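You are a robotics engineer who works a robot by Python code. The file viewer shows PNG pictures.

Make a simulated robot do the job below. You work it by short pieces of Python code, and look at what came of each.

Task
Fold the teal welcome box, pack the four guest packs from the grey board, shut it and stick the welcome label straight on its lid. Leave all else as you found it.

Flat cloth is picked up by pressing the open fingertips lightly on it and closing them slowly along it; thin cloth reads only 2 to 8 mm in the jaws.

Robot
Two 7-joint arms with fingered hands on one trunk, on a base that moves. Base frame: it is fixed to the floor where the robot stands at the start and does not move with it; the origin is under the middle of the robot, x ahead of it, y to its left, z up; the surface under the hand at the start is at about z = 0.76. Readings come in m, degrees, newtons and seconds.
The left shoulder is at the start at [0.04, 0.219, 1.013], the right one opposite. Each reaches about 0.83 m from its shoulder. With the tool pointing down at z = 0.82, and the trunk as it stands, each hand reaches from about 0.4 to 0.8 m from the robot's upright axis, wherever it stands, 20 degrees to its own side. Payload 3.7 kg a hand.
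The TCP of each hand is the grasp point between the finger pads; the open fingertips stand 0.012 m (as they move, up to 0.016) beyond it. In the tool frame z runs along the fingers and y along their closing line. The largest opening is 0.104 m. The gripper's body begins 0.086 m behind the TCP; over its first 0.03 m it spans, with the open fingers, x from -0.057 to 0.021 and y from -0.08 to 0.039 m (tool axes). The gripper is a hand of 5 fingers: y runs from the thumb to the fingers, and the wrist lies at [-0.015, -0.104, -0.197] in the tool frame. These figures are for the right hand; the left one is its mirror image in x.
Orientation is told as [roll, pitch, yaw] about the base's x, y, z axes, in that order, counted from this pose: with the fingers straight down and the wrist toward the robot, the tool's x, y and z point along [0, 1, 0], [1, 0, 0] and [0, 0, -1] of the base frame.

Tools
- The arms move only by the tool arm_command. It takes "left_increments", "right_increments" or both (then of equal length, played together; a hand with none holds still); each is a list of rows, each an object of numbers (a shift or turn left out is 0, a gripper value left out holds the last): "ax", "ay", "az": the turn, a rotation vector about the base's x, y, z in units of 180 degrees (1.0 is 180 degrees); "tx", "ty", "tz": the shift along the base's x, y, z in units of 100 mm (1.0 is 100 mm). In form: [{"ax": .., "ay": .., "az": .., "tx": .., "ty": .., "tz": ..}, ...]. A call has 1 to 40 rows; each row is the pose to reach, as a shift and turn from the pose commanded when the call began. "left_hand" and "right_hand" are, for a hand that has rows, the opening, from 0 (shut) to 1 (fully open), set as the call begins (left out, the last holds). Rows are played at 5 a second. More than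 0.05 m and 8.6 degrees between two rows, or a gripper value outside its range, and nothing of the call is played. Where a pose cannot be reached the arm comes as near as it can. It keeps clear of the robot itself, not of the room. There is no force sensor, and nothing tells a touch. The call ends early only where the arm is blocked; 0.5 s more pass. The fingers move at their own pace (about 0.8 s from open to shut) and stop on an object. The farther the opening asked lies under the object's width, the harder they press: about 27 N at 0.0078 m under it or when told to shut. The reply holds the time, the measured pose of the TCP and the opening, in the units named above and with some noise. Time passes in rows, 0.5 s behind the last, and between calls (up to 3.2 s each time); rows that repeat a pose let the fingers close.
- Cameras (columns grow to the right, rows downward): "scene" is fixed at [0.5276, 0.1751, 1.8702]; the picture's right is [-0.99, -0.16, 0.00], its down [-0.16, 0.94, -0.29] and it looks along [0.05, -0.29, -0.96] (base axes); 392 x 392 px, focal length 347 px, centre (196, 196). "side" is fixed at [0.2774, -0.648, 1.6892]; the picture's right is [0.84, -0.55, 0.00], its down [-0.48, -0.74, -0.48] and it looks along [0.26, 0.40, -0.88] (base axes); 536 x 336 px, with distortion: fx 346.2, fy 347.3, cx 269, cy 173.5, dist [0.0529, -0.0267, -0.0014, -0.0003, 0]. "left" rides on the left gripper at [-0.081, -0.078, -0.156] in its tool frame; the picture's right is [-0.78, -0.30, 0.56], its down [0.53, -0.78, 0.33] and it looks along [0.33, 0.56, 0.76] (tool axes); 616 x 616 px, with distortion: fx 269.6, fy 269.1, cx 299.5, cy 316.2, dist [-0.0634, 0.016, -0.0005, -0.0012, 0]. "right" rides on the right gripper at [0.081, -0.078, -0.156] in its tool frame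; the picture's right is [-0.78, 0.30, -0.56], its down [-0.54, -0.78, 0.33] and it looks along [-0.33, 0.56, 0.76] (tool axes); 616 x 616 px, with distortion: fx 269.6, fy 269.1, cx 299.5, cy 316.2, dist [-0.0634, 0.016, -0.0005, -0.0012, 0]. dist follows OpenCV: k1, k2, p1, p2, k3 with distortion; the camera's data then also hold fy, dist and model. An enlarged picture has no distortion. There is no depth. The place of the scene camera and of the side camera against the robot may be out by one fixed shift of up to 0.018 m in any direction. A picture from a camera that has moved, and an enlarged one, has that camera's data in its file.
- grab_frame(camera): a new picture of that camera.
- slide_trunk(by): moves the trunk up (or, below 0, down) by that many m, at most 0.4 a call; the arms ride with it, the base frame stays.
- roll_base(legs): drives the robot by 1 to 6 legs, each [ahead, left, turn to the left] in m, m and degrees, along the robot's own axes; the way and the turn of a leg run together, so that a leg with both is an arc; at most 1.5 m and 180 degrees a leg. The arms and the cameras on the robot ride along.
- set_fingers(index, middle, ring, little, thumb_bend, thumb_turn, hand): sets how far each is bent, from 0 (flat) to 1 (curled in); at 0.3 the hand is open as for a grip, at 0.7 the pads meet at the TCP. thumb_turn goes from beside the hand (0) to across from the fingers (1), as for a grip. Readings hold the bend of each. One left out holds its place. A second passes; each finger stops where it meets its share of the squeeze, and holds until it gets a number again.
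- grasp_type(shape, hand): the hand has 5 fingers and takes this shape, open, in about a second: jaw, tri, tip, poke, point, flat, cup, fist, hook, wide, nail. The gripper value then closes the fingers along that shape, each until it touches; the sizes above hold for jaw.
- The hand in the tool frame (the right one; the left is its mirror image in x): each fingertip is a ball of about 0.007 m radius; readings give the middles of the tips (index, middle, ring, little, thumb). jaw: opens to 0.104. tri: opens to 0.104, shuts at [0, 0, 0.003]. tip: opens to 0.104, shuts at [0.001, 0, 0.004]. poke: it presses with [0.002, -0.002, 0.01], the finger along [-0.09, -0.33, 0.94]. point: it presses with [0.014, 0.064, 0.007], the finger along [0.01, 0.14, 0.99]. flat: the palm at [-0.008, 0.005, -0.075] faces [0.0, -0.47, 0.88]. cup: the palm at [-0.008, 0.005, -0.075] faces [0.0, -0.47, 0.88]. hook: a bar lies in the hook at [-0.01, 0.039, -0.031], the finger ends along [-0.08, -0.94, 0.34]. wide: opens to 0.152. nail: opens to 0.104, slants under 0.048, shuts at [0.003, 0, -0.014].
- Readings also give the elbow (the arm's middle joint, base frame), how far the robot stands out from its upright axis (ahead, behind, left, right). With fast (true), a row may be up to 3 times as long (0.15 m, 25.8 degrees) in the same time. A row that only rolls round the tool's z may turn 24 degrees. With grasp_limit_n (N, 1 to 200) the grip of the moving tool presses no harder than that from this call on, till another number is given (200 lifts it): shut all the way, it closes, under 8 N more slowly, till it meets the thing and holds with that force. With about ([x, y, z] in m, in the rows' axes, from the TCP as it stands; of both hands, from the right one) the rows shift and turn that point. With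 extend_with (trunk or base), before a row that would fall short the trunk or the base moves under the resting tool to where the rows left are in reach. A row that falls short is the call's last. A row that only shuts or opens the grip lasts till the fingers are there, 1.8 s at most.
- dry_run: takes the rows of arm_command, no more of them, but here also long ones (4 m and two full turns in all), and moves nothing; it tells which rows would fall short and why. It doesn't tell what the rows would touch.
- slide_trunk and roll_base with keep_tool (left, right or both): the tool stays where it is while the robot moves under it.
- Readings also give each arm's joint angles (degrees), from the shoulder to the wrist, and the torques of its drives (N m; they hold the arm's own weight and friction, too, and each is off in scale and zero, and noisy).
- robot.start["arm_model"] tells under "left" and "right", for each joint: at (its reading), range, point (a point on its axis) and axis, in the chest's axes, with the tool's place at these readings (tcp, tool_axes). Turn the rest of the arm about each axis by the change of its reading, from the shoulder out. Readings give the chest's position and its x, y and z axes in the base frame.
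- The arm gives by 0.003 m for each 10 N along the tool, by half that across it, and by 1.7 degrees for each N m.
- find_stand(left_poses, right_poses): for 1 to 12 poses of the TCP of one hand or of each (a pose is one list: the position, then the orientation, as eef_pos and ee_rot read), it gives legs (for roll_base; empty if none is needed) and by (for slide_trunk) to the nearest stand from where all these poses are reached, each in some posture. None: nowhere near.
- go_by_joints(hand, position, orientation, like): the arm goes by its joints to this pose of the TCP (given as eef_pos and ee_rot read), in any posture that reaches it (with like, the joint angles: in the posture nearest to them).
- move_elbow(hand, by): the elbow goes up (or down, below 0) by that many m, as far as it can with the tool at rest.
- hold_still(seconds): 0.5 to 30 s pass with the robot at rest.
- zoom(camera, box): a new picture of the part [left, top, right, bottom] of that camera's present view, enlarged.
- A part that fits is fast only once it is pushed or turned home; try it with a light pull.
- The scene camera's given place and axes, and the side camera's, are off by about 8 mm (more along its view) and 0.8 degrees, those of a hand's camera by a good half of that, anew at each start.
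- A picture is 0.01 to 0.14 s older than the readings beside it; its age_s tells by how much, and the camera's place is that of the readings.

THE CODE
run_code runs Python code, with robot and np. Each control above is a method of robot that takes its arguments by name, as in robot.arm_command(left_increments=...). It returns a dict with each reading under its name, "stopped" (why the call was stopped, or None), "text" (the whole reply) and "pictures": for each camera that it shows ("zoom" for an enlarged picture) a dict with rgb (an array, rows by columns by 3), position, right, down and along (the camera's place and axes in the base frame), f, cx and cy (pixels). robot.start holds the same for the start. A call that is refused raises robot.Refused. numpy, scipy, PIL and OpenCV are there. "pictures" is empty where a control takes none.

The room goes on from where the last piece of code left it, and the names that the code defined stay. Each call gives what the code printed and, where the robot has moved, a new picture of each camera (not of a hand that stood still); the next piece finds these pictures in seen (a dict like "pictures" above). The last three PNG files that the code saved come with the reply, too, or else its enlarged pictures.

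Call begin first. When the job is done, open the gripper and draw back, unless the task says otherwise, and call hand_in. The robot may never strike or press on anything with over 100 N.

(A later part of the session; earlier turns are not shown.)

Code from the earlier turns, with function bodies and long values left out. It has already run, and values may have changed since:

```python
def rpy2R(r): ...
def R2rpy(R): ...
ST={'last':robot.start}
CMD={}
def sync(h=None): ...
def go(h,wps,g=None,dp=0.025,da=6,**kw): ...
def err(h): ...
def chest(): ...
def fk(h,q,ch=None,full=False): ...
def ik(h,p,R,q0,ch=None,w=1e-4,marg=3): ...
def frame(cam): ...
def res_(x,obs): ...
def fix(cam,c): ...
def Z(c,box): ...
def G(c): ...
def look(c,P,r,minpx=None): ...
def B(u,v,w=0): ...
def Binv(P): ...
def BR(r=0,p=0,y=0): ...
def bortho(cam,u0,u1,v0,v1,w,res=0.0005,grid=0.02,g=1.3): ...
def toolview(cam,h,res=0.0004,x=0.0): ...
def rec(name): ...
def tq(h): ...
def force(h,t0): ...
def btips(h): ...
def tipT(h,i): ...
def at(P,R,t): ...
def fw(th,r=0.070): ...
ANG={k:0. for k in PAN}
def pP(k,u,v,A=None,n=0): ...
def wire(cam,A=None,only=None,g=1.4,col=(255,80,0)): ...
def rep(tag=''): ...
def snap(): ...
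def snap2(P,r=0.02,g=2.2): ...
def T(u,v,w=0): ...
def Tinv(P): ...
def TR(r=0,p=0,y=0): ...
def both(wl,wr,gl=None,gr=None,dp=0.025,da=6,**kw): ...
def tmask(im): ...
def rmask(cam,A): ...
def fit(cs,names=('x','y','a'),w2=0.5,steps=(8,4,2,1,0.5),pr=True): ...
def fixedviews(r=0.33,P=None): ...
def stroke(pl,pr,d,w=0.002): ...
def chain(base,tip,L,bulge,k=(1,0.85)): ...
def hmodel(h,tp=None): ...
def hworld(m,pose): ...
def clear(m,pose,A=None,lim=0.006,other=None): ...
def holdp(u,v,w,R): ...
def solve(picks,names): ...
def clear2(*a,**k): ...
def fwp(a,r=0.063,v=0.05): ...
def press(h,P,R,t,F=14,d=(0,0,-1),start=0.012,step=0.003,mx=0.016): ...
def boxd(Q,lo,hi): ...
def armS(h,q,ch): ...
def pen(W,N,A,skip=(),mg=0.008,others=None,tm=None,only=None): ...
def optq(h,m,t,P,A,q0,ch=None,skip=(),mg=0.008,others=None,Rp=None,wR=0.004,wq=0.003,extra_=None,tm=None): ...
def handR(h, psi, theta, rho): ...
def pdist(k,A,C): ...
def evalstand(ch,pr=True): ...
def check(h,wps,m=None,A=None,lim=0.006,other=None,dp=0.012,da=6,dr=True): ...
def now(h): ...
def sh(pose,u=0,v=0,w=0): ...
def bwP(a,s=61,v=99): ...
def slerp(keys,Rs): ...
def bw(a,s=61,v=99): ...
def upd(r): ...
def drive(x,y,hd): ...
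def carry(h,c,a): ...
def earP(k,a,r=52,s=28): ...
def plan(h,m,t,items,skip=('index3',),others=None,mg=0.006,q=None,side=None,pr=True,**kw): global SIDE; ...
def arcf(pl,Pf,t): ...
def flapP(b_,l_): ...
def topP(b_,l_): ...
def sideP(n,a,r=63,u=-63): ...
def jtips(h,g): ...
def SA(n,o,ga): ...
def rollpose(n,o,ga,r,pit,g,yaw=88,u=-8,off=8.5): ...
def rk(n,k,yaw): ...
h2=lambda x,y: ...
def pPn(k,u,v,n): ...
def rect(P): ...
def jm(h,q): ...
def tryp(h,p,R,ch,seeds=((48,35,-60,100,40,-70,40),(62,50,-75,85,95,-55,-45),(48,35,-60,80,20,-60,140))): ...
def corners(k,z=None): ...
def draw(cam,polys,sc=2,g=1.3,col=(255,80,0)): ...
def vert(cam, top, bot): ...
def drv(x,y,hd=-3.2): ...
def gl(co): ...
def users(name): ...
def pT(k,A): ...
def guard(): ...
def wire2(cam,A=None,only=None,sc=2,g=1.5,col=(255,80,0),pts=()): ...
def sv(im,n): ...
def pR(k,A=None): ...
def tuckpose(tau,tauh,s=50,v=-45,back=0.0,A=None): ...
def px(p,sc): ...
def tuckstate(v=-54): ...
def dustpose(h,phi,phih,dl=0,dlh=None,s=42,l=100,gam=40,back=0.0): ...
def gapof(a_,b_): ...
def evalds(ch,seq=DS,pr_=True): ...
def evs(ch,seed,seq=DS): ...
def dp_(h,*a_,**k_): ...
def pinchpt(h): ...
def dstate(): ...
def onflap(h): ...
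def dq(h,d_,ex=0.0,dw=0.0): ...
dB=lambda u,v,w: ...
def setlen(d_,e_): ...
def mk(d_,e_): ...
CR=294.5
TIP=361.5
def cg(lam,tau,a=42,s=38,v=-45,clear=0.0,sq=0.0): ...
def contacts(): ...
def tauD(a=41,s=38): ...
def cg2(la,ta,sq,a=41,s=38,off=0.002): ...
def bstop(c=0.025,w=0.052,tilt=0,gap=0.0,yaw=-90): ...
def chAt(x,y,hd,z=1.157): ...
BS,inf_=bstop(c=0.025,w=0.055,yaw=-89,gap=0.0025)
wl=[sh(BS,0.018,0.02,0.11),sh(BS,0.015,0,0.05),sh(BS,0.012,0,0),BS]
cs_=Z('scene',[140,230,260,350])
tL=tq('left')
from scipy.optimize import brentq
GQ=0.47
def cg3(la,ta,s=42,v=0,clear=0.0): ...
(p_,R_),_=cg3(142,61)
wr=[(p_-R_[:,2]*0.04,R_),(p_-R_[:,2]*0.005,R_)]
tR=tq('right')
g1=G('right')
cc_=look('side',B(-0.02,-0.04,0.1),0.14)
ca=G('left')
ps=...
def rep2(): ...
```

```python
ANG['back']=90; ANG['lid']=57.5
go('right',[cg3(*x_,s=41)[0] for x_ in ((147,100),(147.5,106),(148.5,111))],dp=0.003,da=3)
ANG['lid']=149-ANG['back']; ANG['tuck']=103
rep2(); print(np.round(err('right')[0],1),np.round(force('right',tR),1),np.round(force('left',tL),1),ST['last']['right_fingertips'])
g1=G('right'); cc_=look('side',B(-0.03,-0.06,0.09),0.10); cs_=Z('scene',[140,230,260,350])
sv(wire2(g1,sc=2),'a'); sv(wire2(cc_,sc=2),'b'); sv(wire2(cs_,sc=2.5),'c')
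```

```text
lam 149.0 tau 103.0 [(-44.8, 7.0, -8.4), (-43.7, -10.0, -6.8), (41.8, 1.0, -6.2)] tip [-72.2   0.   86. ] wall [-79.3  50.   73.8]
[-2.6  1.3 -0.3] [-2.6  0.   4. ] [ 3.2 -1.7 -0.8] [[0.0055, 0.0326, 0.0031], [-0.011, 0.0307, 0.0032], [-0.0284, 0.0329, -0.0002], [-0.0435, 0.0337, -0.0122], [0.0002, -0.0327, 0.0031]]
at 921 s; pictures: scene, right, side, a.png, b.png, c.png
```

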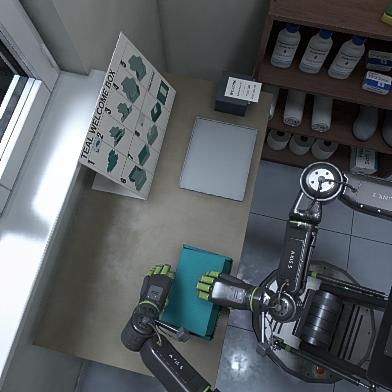

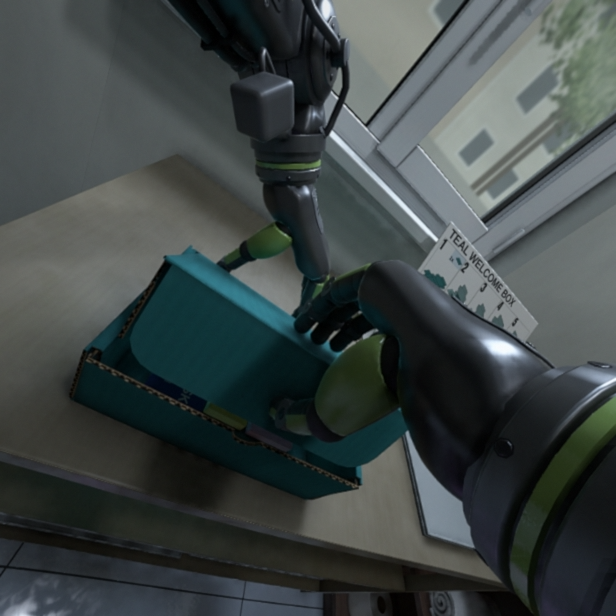

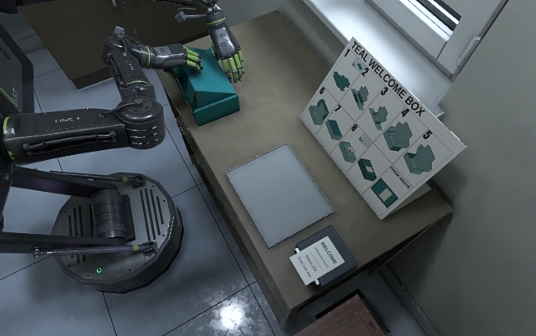

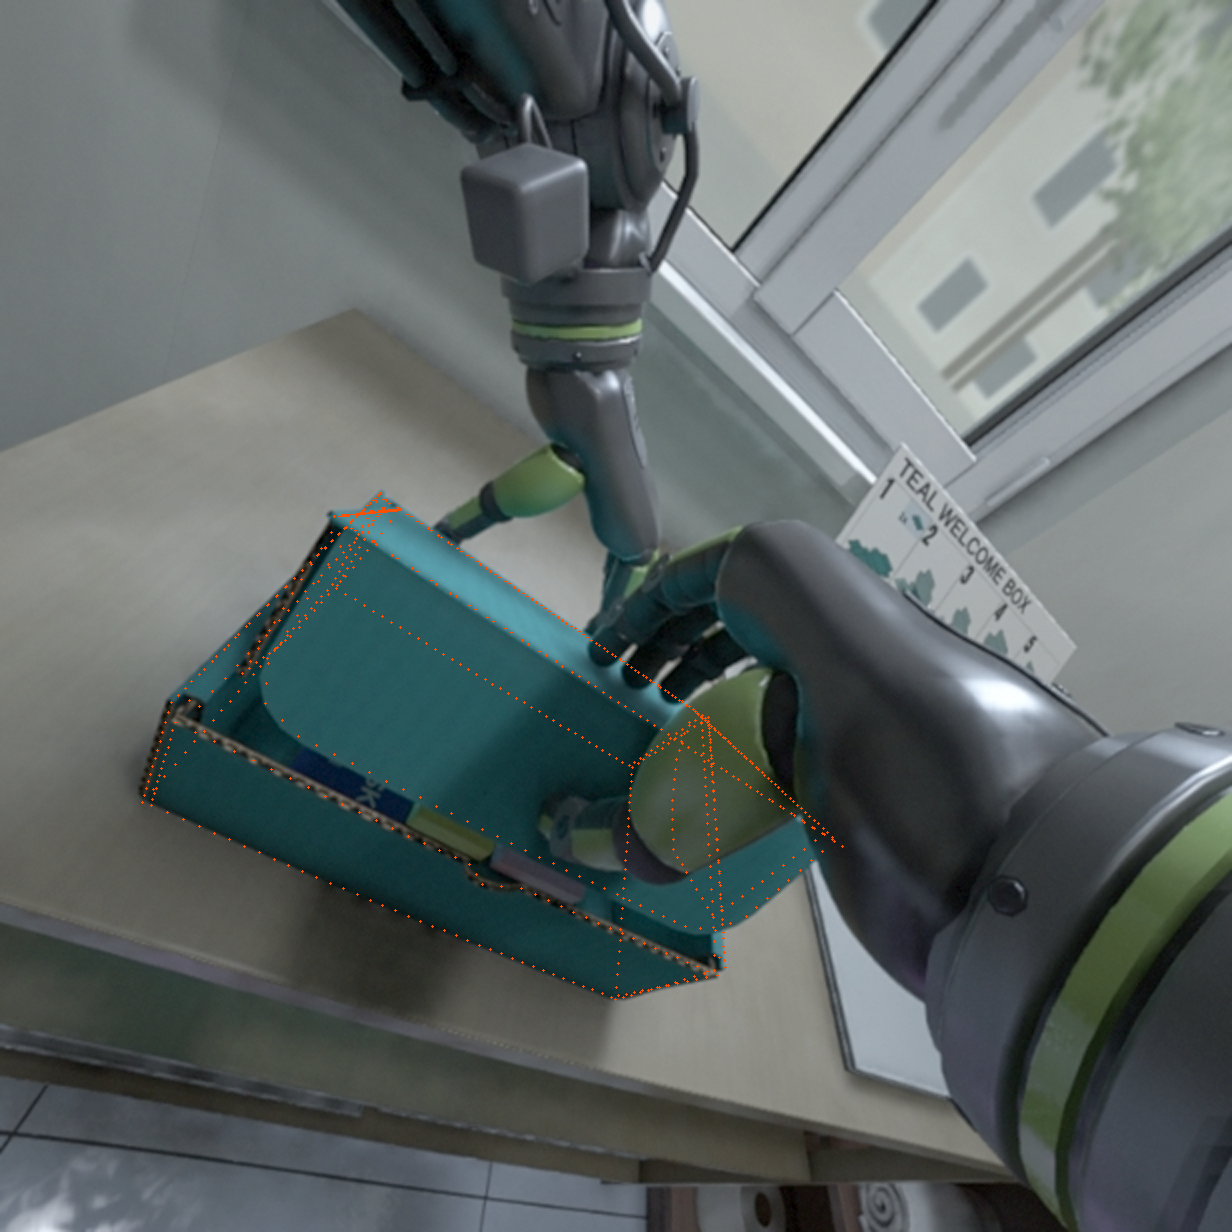

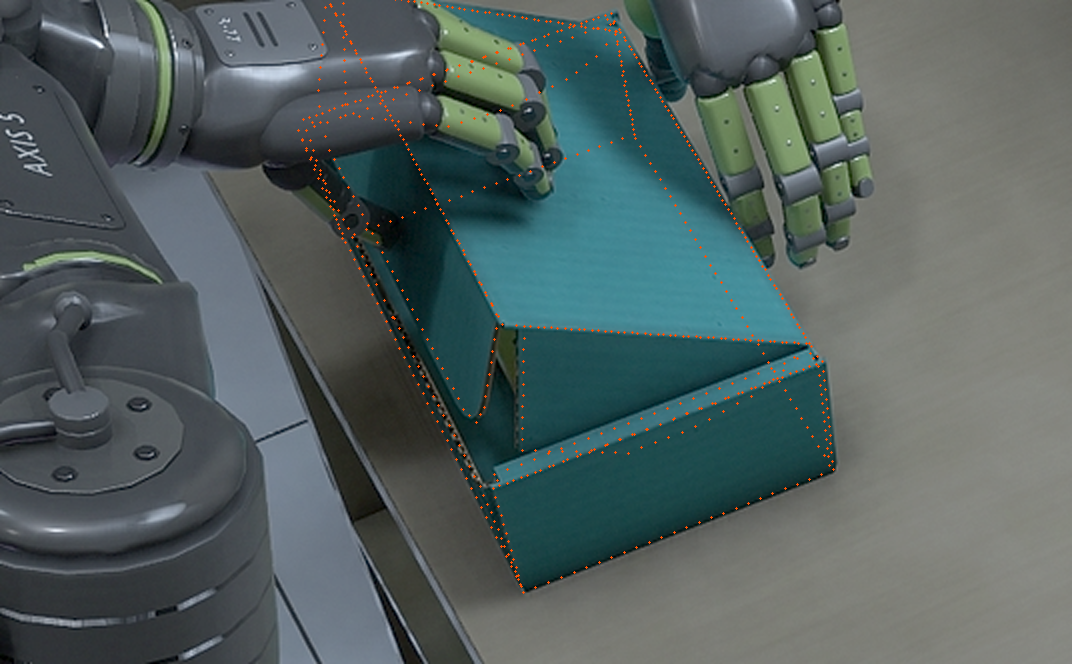

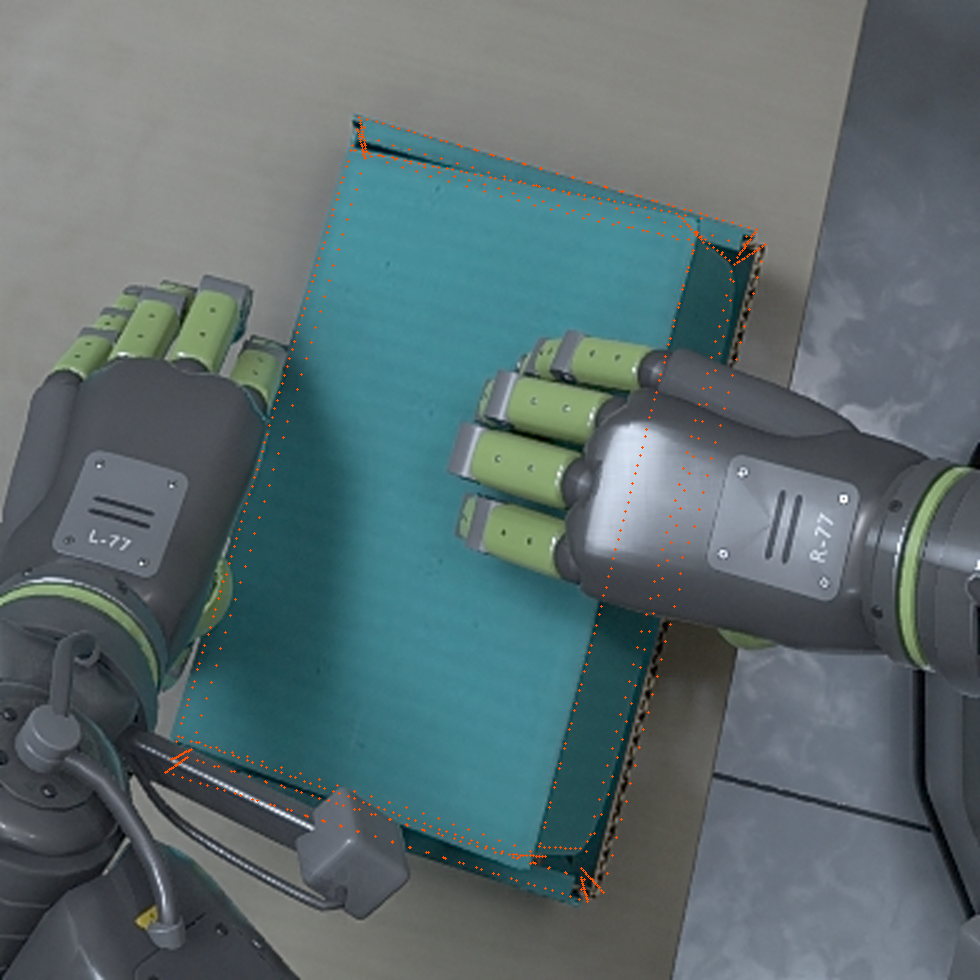

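```python
go('right',[cg3(*x_,s=41)[0] for x_ in ((152,111),(156,110.5),(158.5,110))],dp=0.003,da=2)
ANG['lid']=159-ANG['back']; ANG['tuck']=102
rep2(); print(np.round(err('right')[0],1),np.round(force('right',tR),1),np.round(force('left',tL),1))
g1=G('right'); cc_=look('side',B(-0.03,-0.06,0.09),0.10)
sv(wire2(g1,sc=2),'a'); sv(wire2(cc_,sc=2),'b')
```

```text
lam 159.0 tau 102.0 [(-45.3, 7.0, -9.7), (-44.9, -9.0, -8.6), (40.5, 2.0, -5.0)] tip [-73.2  -0.   60.5] wall [-79.3  50.   73.8]
[-0.6  1.6 -0.2] [0.5 0.9 2.8] [ 3.3 -0.7 -1.3]
at 924 s; pictures: scene, right, side, a.png, b.png
```

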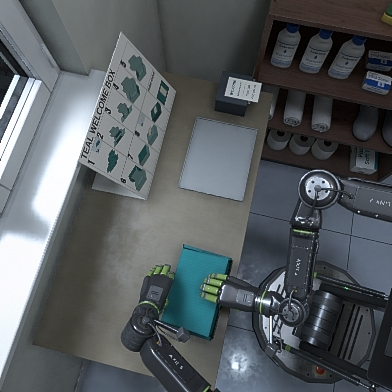

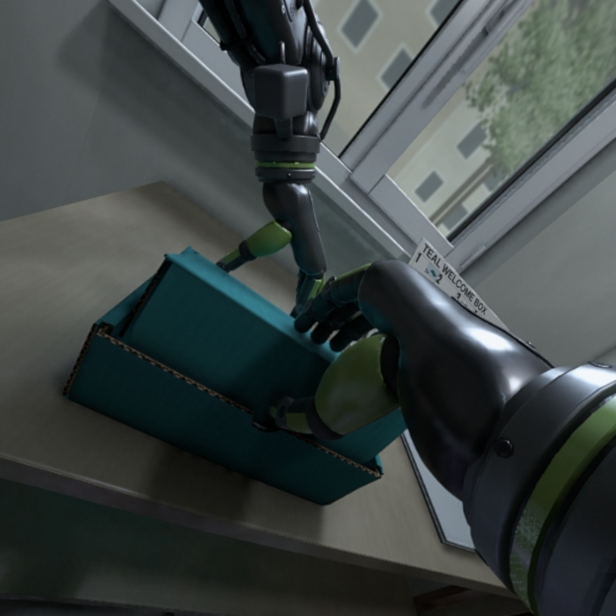

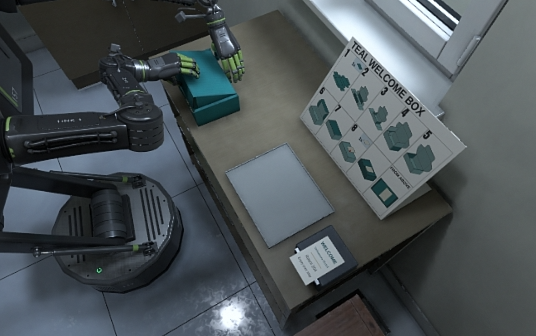

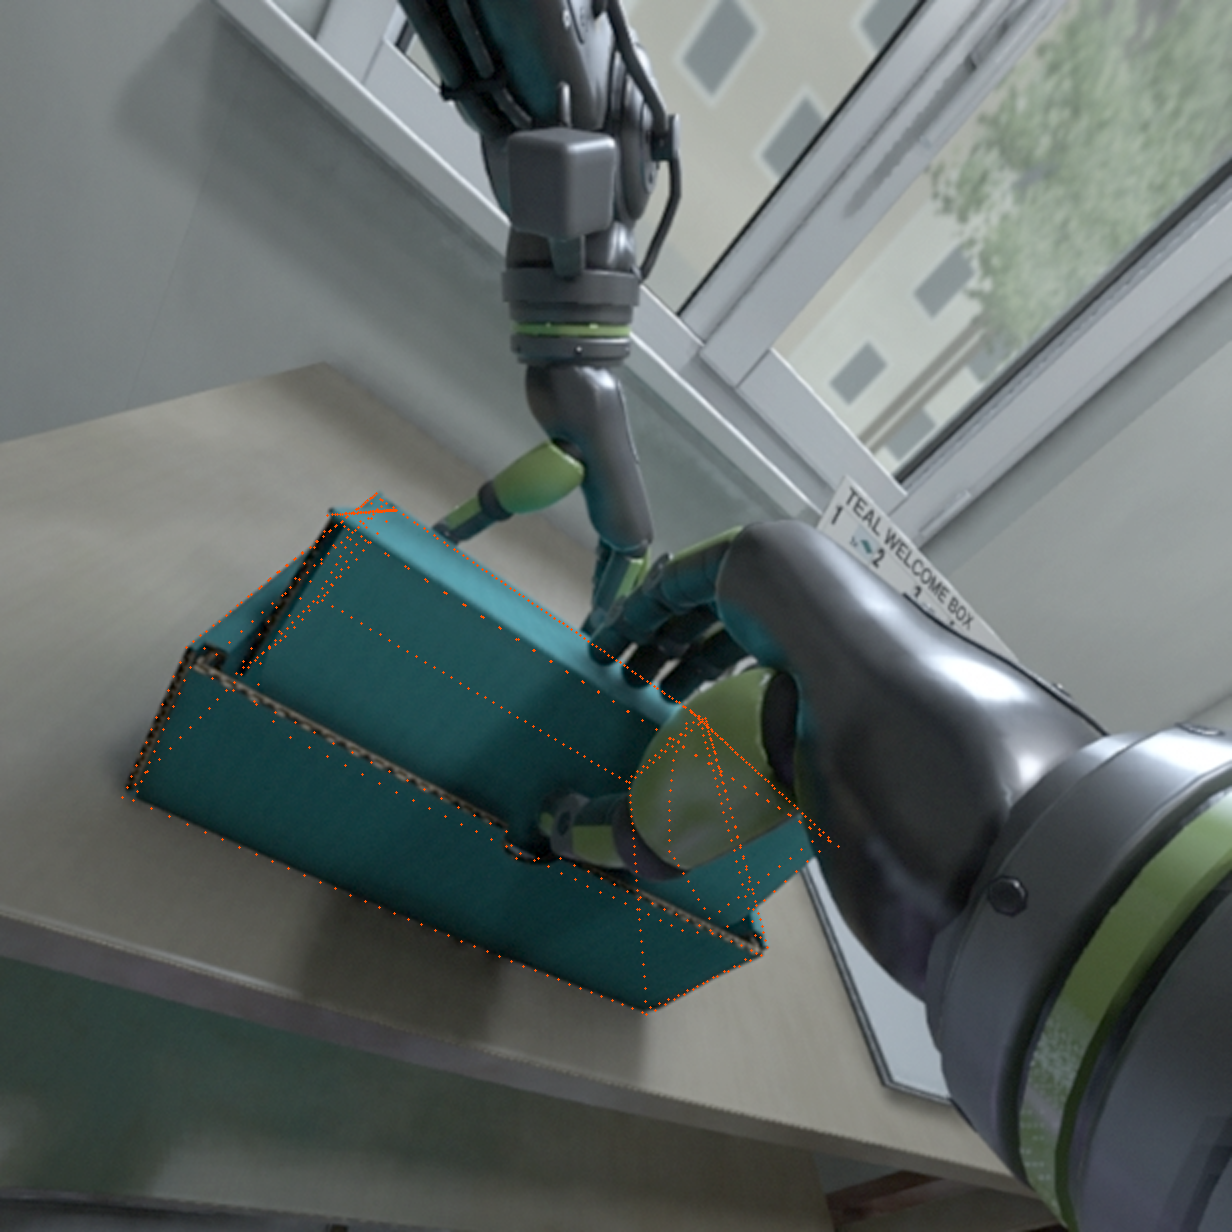

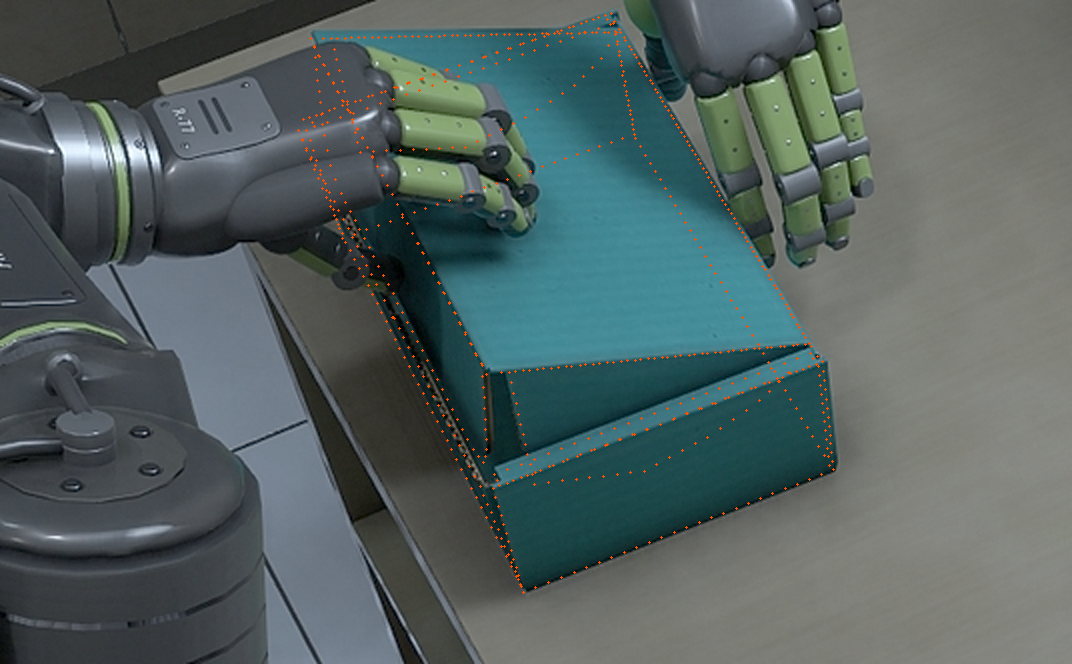

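```python
tp_=np.array(ST['last']['right_fingertips']); tf=(tp_[0]+tp_[1])/2*[0,1,1]
def lidpush(la,pitch,a=45,v=0,n=-8.5):
    A_={'lid':la-ANG['back']}; R=BR(0,pitch,0); return (pP('lid',CR-a,v,A_,n=n)-R@tf,R)
print(R2rpy(CMD['right'][1]),(Binv(lidpush(159,-32)[0])-Binv(CMD['right'][0]))*1000)
wr=[lidpush(160,-22),lidpush(162,-10),lidpush(165,2),lidpush(170,5)]
for w_ in wr+[lidpush(182,5)]:
    W_,N_=hworld(hmodel('right'),w_); print('gapL %.0f front %.0f'%(gapof(W_,now('left'))*1000,(pdist('front',ANG,W_[:,:3])-W_[:,3]).min()*1000),end=' | ')
go('right',wr,dp=0.004,da=3)
print(); print(np.round(err('right')[0],1),np.round(force('right',tR),1),np.round(force('left',tL),1))
go('left',[sh(BS,0.002,0,0)],dp=0.003)
tR=tq('right')
go('right',[lidpush(175,5),lidpush(178,5)],dp=0.003)
print(np.round(err('right')[0],1),np.round(force('right',tR),1))
ANG['lid']=178-ANG['back']; ANG['tuck']=90
g1=G('right'); cc_=look('side',B(-0.02,-0.05,0.07),0.11)
sv(wire2(g1,sc=2),'a'); sv(wire2(cc_,sc=2),'b')
```

```text
[ -0.     -30.0779  -5.8034] [-0.5915 -0.     -1.7967]
gapL 72 front 14 | gapL 68 front 23 | gapL 58 front 32 | gapL 55 front 27 | gapL 58 front 12 | 
[ 0.6 -0.1  1.9] [ 2.4 -0.9  2.3] [ 0.8  0.1 -0.5]
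[-0.1  0.1  1.1] [-0.1 -0.4  2.6]
at 929 s; pictures: scene, right, left, side, a.png, b.png
```

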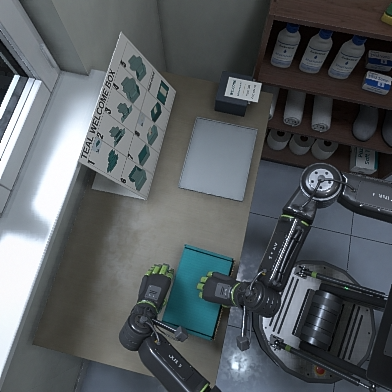

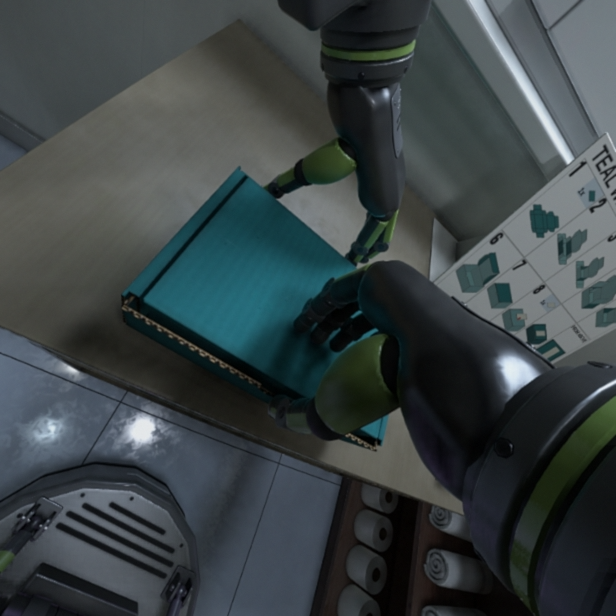

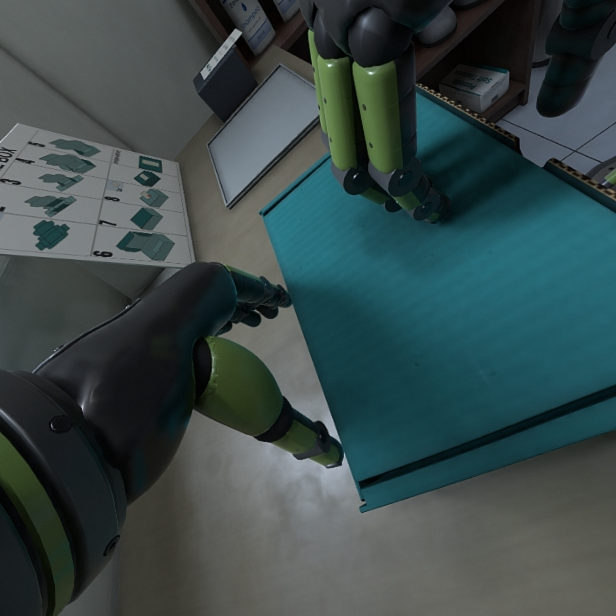

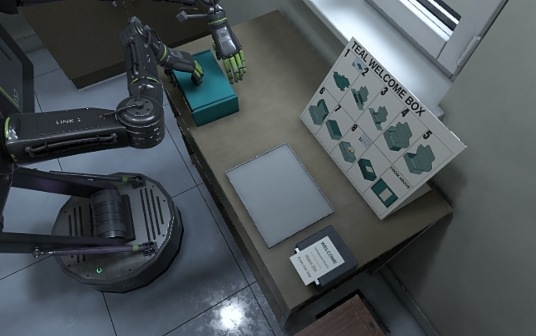

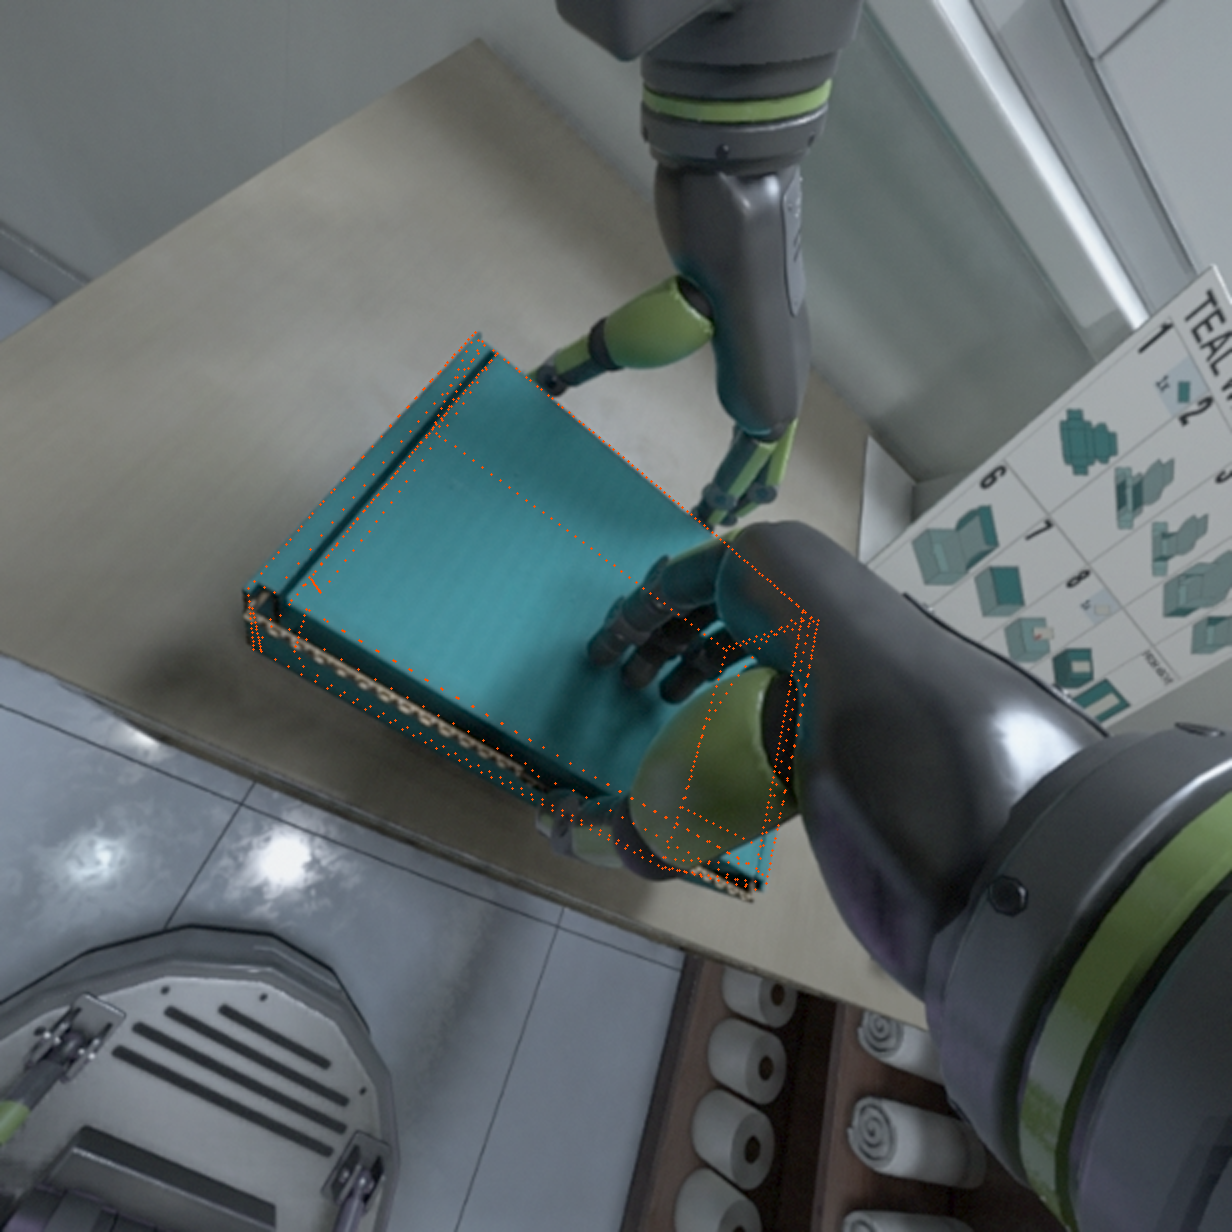

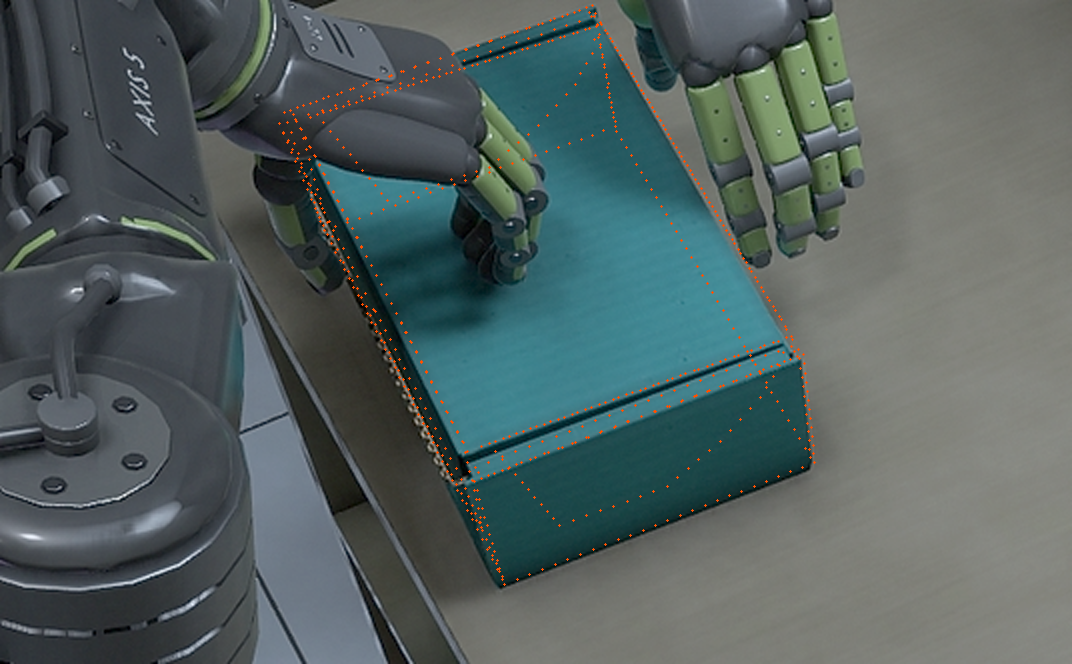

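```python
for la in (180,181.5,183,184.5,186):
    go('right',[lidpush(la,5)],dp=0.003)
    F_=force('right',tR); print(la,np.round(err('right')[0],1),np.round(F_,1),round(Binv(np.array(ST['last']['right_eef_pos']))[2]*1000,1))
    if F_[2]>8: break
cc_=look('side',B(-0.02,-0.05,0.07),0.11); ANG['lid']=182-ANG['back']; sv(wire2(cc_,sc=2),'a')
go('right',[sh(CMD['right'],0,0,0.02)],dp=0.004)
go('right',[(B(-0.07,-0.12,0.2),BR(0,-10,20))],dp=0.025)
go('left',[sh(BS,0.012,0,0),sh(BS,0.015,0.02,0.08),(B(0.04,0.2,0.2),BR(0,0,-80))],dp=0.02)
ANG['lid']=180-ANG['back']
g1=look('right',B(0,0,0.06),0.16); cc_=look('side',B(-0.02,-0.05,0.07),0.11)
sv(wire2(g1,sc=1.8),'b'); sv(wire2(cc_,sc=2),'c')
```

```text
180 [-0.4  0.6 -0.3] [ 2.3  0.7 -0. ] 88.2
181.5 [0.5 0.5 2.2] [ 1.8 -1.5  2.9] 88.1
183 [0.6 0.5 5.7] [2.4 0.3 6.6] 88.9
184.5 [1.8 0.2 5.8] [ 0.8 -2.7 11.5] 86.3
at 939 s; pictures: scene, right, left, side, a.png, b.png, c.png
```

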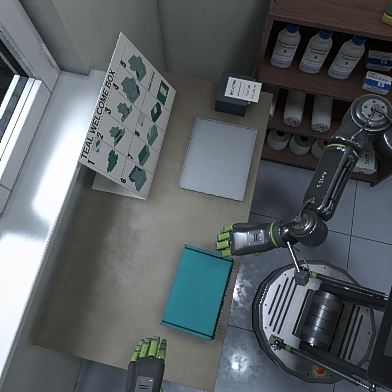

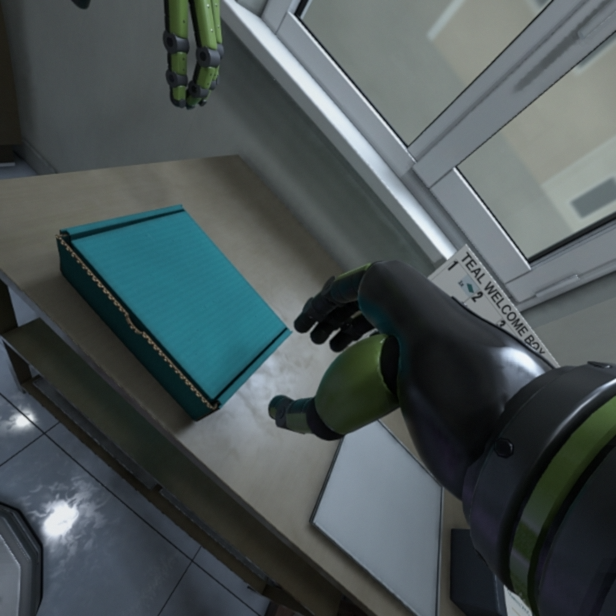

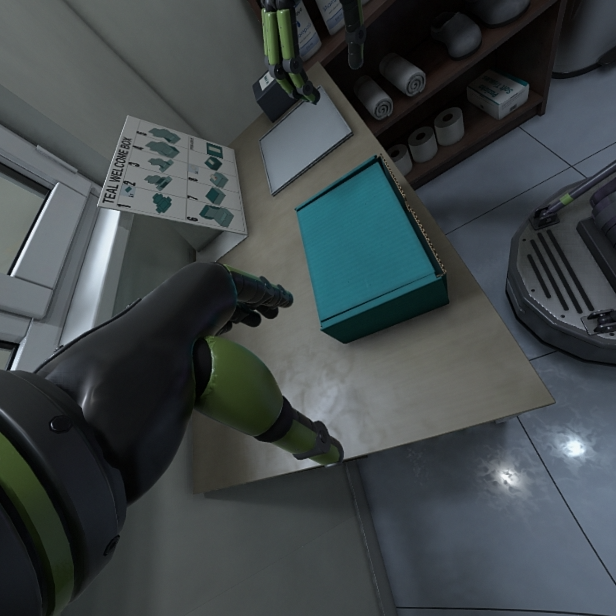

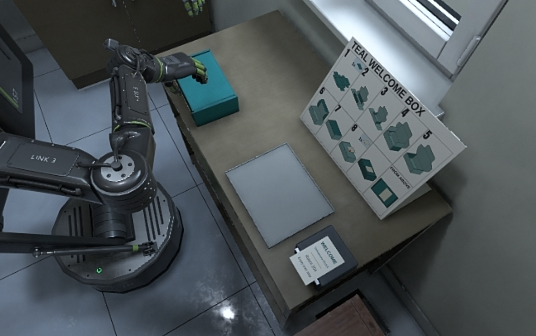

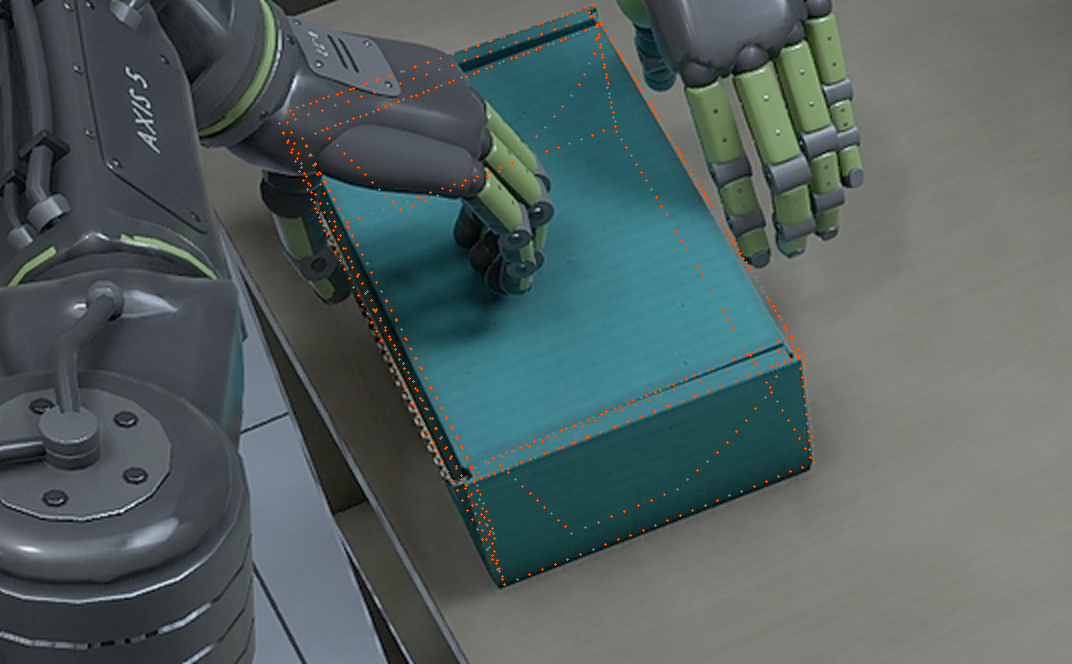

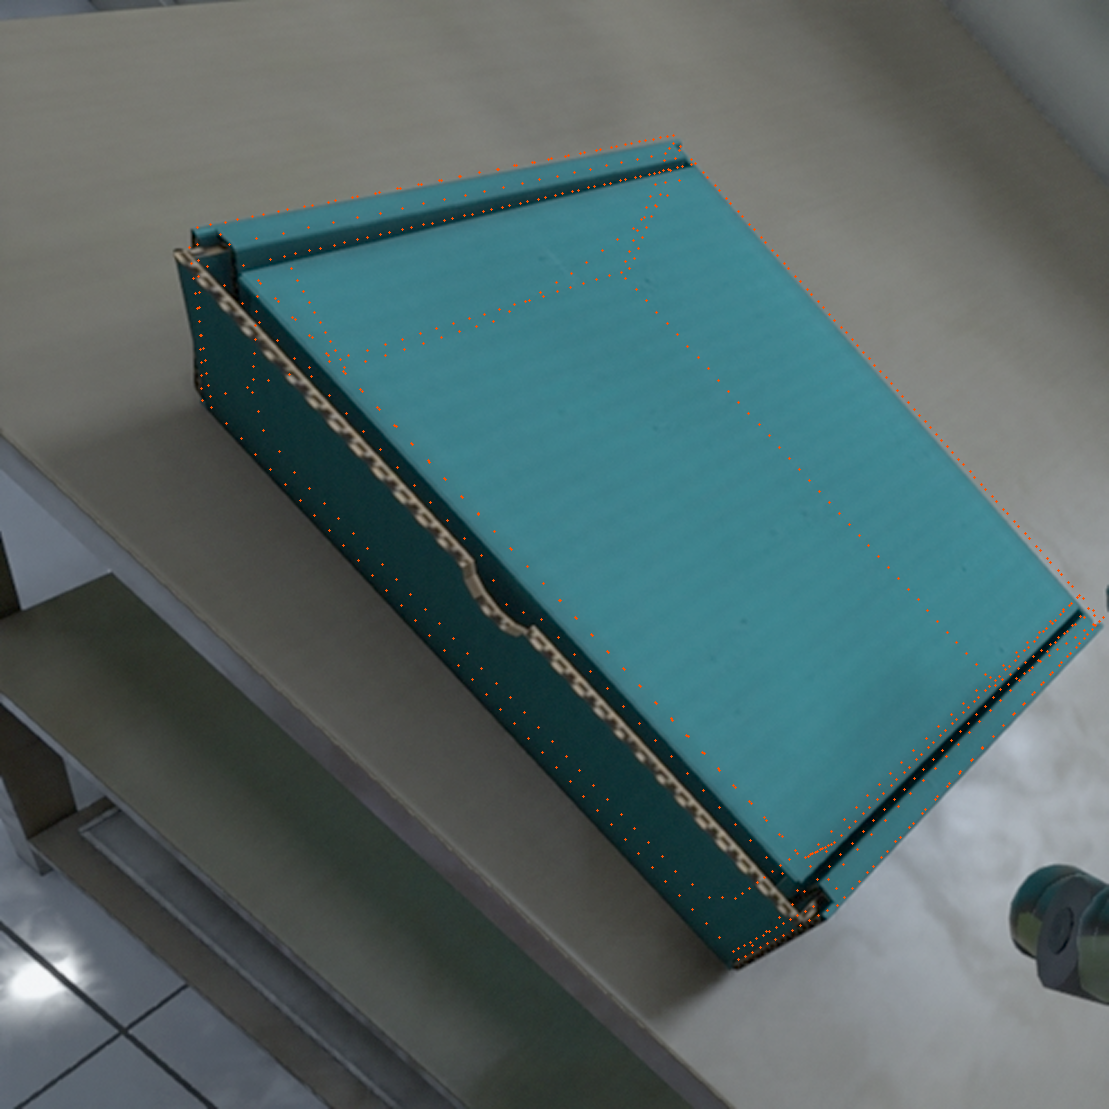

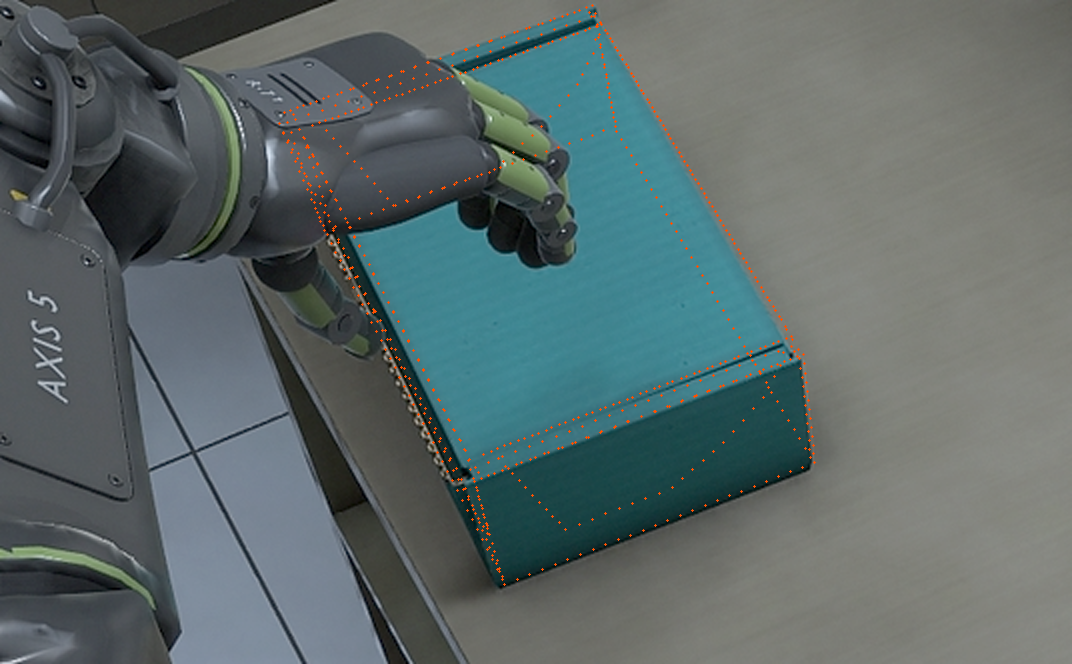

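```python
z8=Z('side',[335,110,375,175]); sv(draw(z8,[],sc=2,g=1.5),'a')
RLB=TR(0,-90,0); print(RLB.round(2))
pl=T(-0.1245-0.0035,-0.6425,0.0785)
def armpts(h,q,ch): 
    return fk(h,q,ch,True)[2]
best=[]
for bx in (-0.1,-0.18,-0.25):
  for by,hd in ((-0.1,-3),(-0.2,-3),(-0.15,-18),(-0.05,-25)):
    for cz in (1.0,1.1):
        ch=chAt(bx,by,hd,cz); sols=[]
        for seed in ((20,20,-10,80,0,-20,90),(20,20,-30,80,-60,-30,150),(20,20,-10,80,90,20,0),(20,20,-10,80,-90,20,170),(30,10,10,80,120,-30,-40)):
            q,e_=ik('right',pl,RLB,np.array(seed,float),ch); P_=armpts('right',q,ch)
            if e_<1e-3: sols.append((round(jm('right',q)),round(P_[2:6,1].min(),2),np.round(P_[3],2).tolist(),np.round(q).astype(int).tolist()))
        sols=[s_ for s_ in sols if s_[1]>-0.56]
        if sols: print(bx,by,hd,cz,max(sols))
```

```text
[[ 0.06  0.    1.  ]
 [ 1.   -0.   -0.06]
 [ 0.    1.   -0.  ]]
-0.1 -0.1 -3 1.0 (57, np.float64(-0.55), [-0.04, -0.54, 0.77], [4, 44, -10, 87, 50, 42, -7])
-0.1 -0.1 -3 1.1 (56, np.float64(-0.54), [-0.02, -0.52, 0.86], [10, 39, -22, 66, 44, 59, 0])
-0.1 -0.2 -3 1.0 (27, np.float64(-0.54), [-0.03, -0.45, 0.69], [4, 4, 16, 97, -24, 28, 33])
-0.1 -0.2 -3 1.1 (27, np.float64(-0.54), [-0.03, -0.45, 0.79], [5, 4, 16, 78, -15, 46, 22])
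-0.1 -0.15 -18 1.0 (29, np.float64(-0.54), [-0.03, -0.44, 0.71], [18, 6, 2, 80, -21, 32, 34])
-0.1 -0.15 -18 1.1 (46, np.float64(-0.54), [-0.02, -0.52, 0.84], [26, 23, -38, 58, 37, 56, -2])
-0.1 -0.05 -25 1.0 (52, np.float64(-0.54), [-0.03, -0.48, 0.8], [43, 29, -47, 56, 42, 48, 9])
-0.1 -0.05 -25 1.1 (6, np.float64(-0.54), [0.05, -0.41, 0.91], [51, 11, -60, 8, 42, 77, 23])
-0.18 -0.1 -3 1.0 (63, np.float64(-0.54), [-0.04, -0.52, 0.78], [24, 40, -22, 68, 46, 44, -2])
-0.18 -0.1 -3 1.1 (39, np.float64(-0.54), [-0.0, -0.43, 0.84], [27, 19, 9, 41, -6, 58, 23])
-0.18 -0.2 -3 1.0 (28, np.float64(-0.54), [-0.03, -0.46, 0.71], [19, 5, 13, 80, -21, 31, 27])
-0.18 -0.2 -3 1.1 (28, np.float64(-0.54), [-0.02, -0.46, 0.81], [21, 5, 14, 57, -16, 51, 19])
-0.18 -0.15 -18 1.0 (43, np.float64(-0.54), [-0.04, -0.53, 0.78], [40, 20, -38, 57, 40, 43, -3])
-0.18 -0.15 -18 1.1 (14, np.float64(-0.54), [0.02, -0.45, 0.89], [45, 1, 8, 16, -21, 68, 18])
-0.25 -0.1 -3 1.0 (41, np.float64(-0.54), [-0.03, -0.49, 0.81], [43, 33, -34, 43, 42, 50, 6])
-0.25 -0.2 -3 1.0 (29, np.float64(-0.54), [-0.04, -0.47, 0.75], [32, 6, 11, 58, -16, 37, 20])
-0.25 -0.2 -3 1.1 (19, np.float64(-0.54), [0.0, -0.48, 0.88], [42, 9, 2, 21, -3, 64, 10])
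at 939 s; pictures: a.png
```

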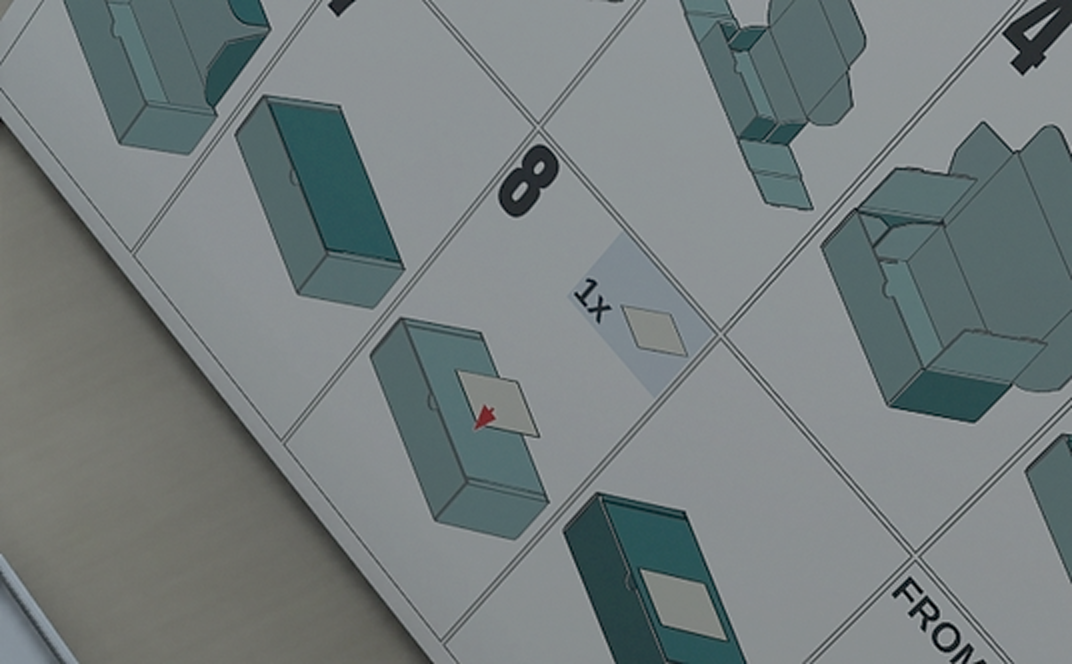

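```python
ANG['lid']=181-ANG['back']; ANG['tuck']=88
wl=[(np.array([0.52,0.30,1.10]),rpy2R([0,0,-65]))]; wr=[(np.array([0.45,-0.17,1.06]),rpy2R([0,-25,0]))]
check('left',wl,other=now('right'),lim=0.04); check('right',wr,other=now('left'),lim=0.04)
both(wl,wr,gl=0.3,gr=0.3,grasp_limit_n=200)
drv(-0.16,0.12,-3.2)
upd(robot.slide_trunk(by=-0.15)); upd(robot.hold_still(seconds=1.0)); sync('left'); sync('right')
print(ST['last']['chest position'],CMD['left'][0],CMD['right'][0],ST['last']['right_joint angles'])
```

```text
left clear {} margin 6 ikerr 0.0 q [ 95.  68. -70. 102. -74.  77. 166.]
   every row is in reach
right clear {} margin 16 ikerr 0.0 q [ 93.  66. -87. 127.  43. -54.  62.]
   every row is in reach
[] [-0.1637, 0.1184, -3.0] [-0.1578, 0.1183, 1.1623]
[-0.1583, 0.1175, 1.0123] [0.3153 0.3713 0.9519] [ 0.3439 -0.1035  0.909 ] [92.4, 65.6, -85.3, 126.7, 44.0, -56.0, 61.5]
at 948 s; pictures: scene, right, left, side
```

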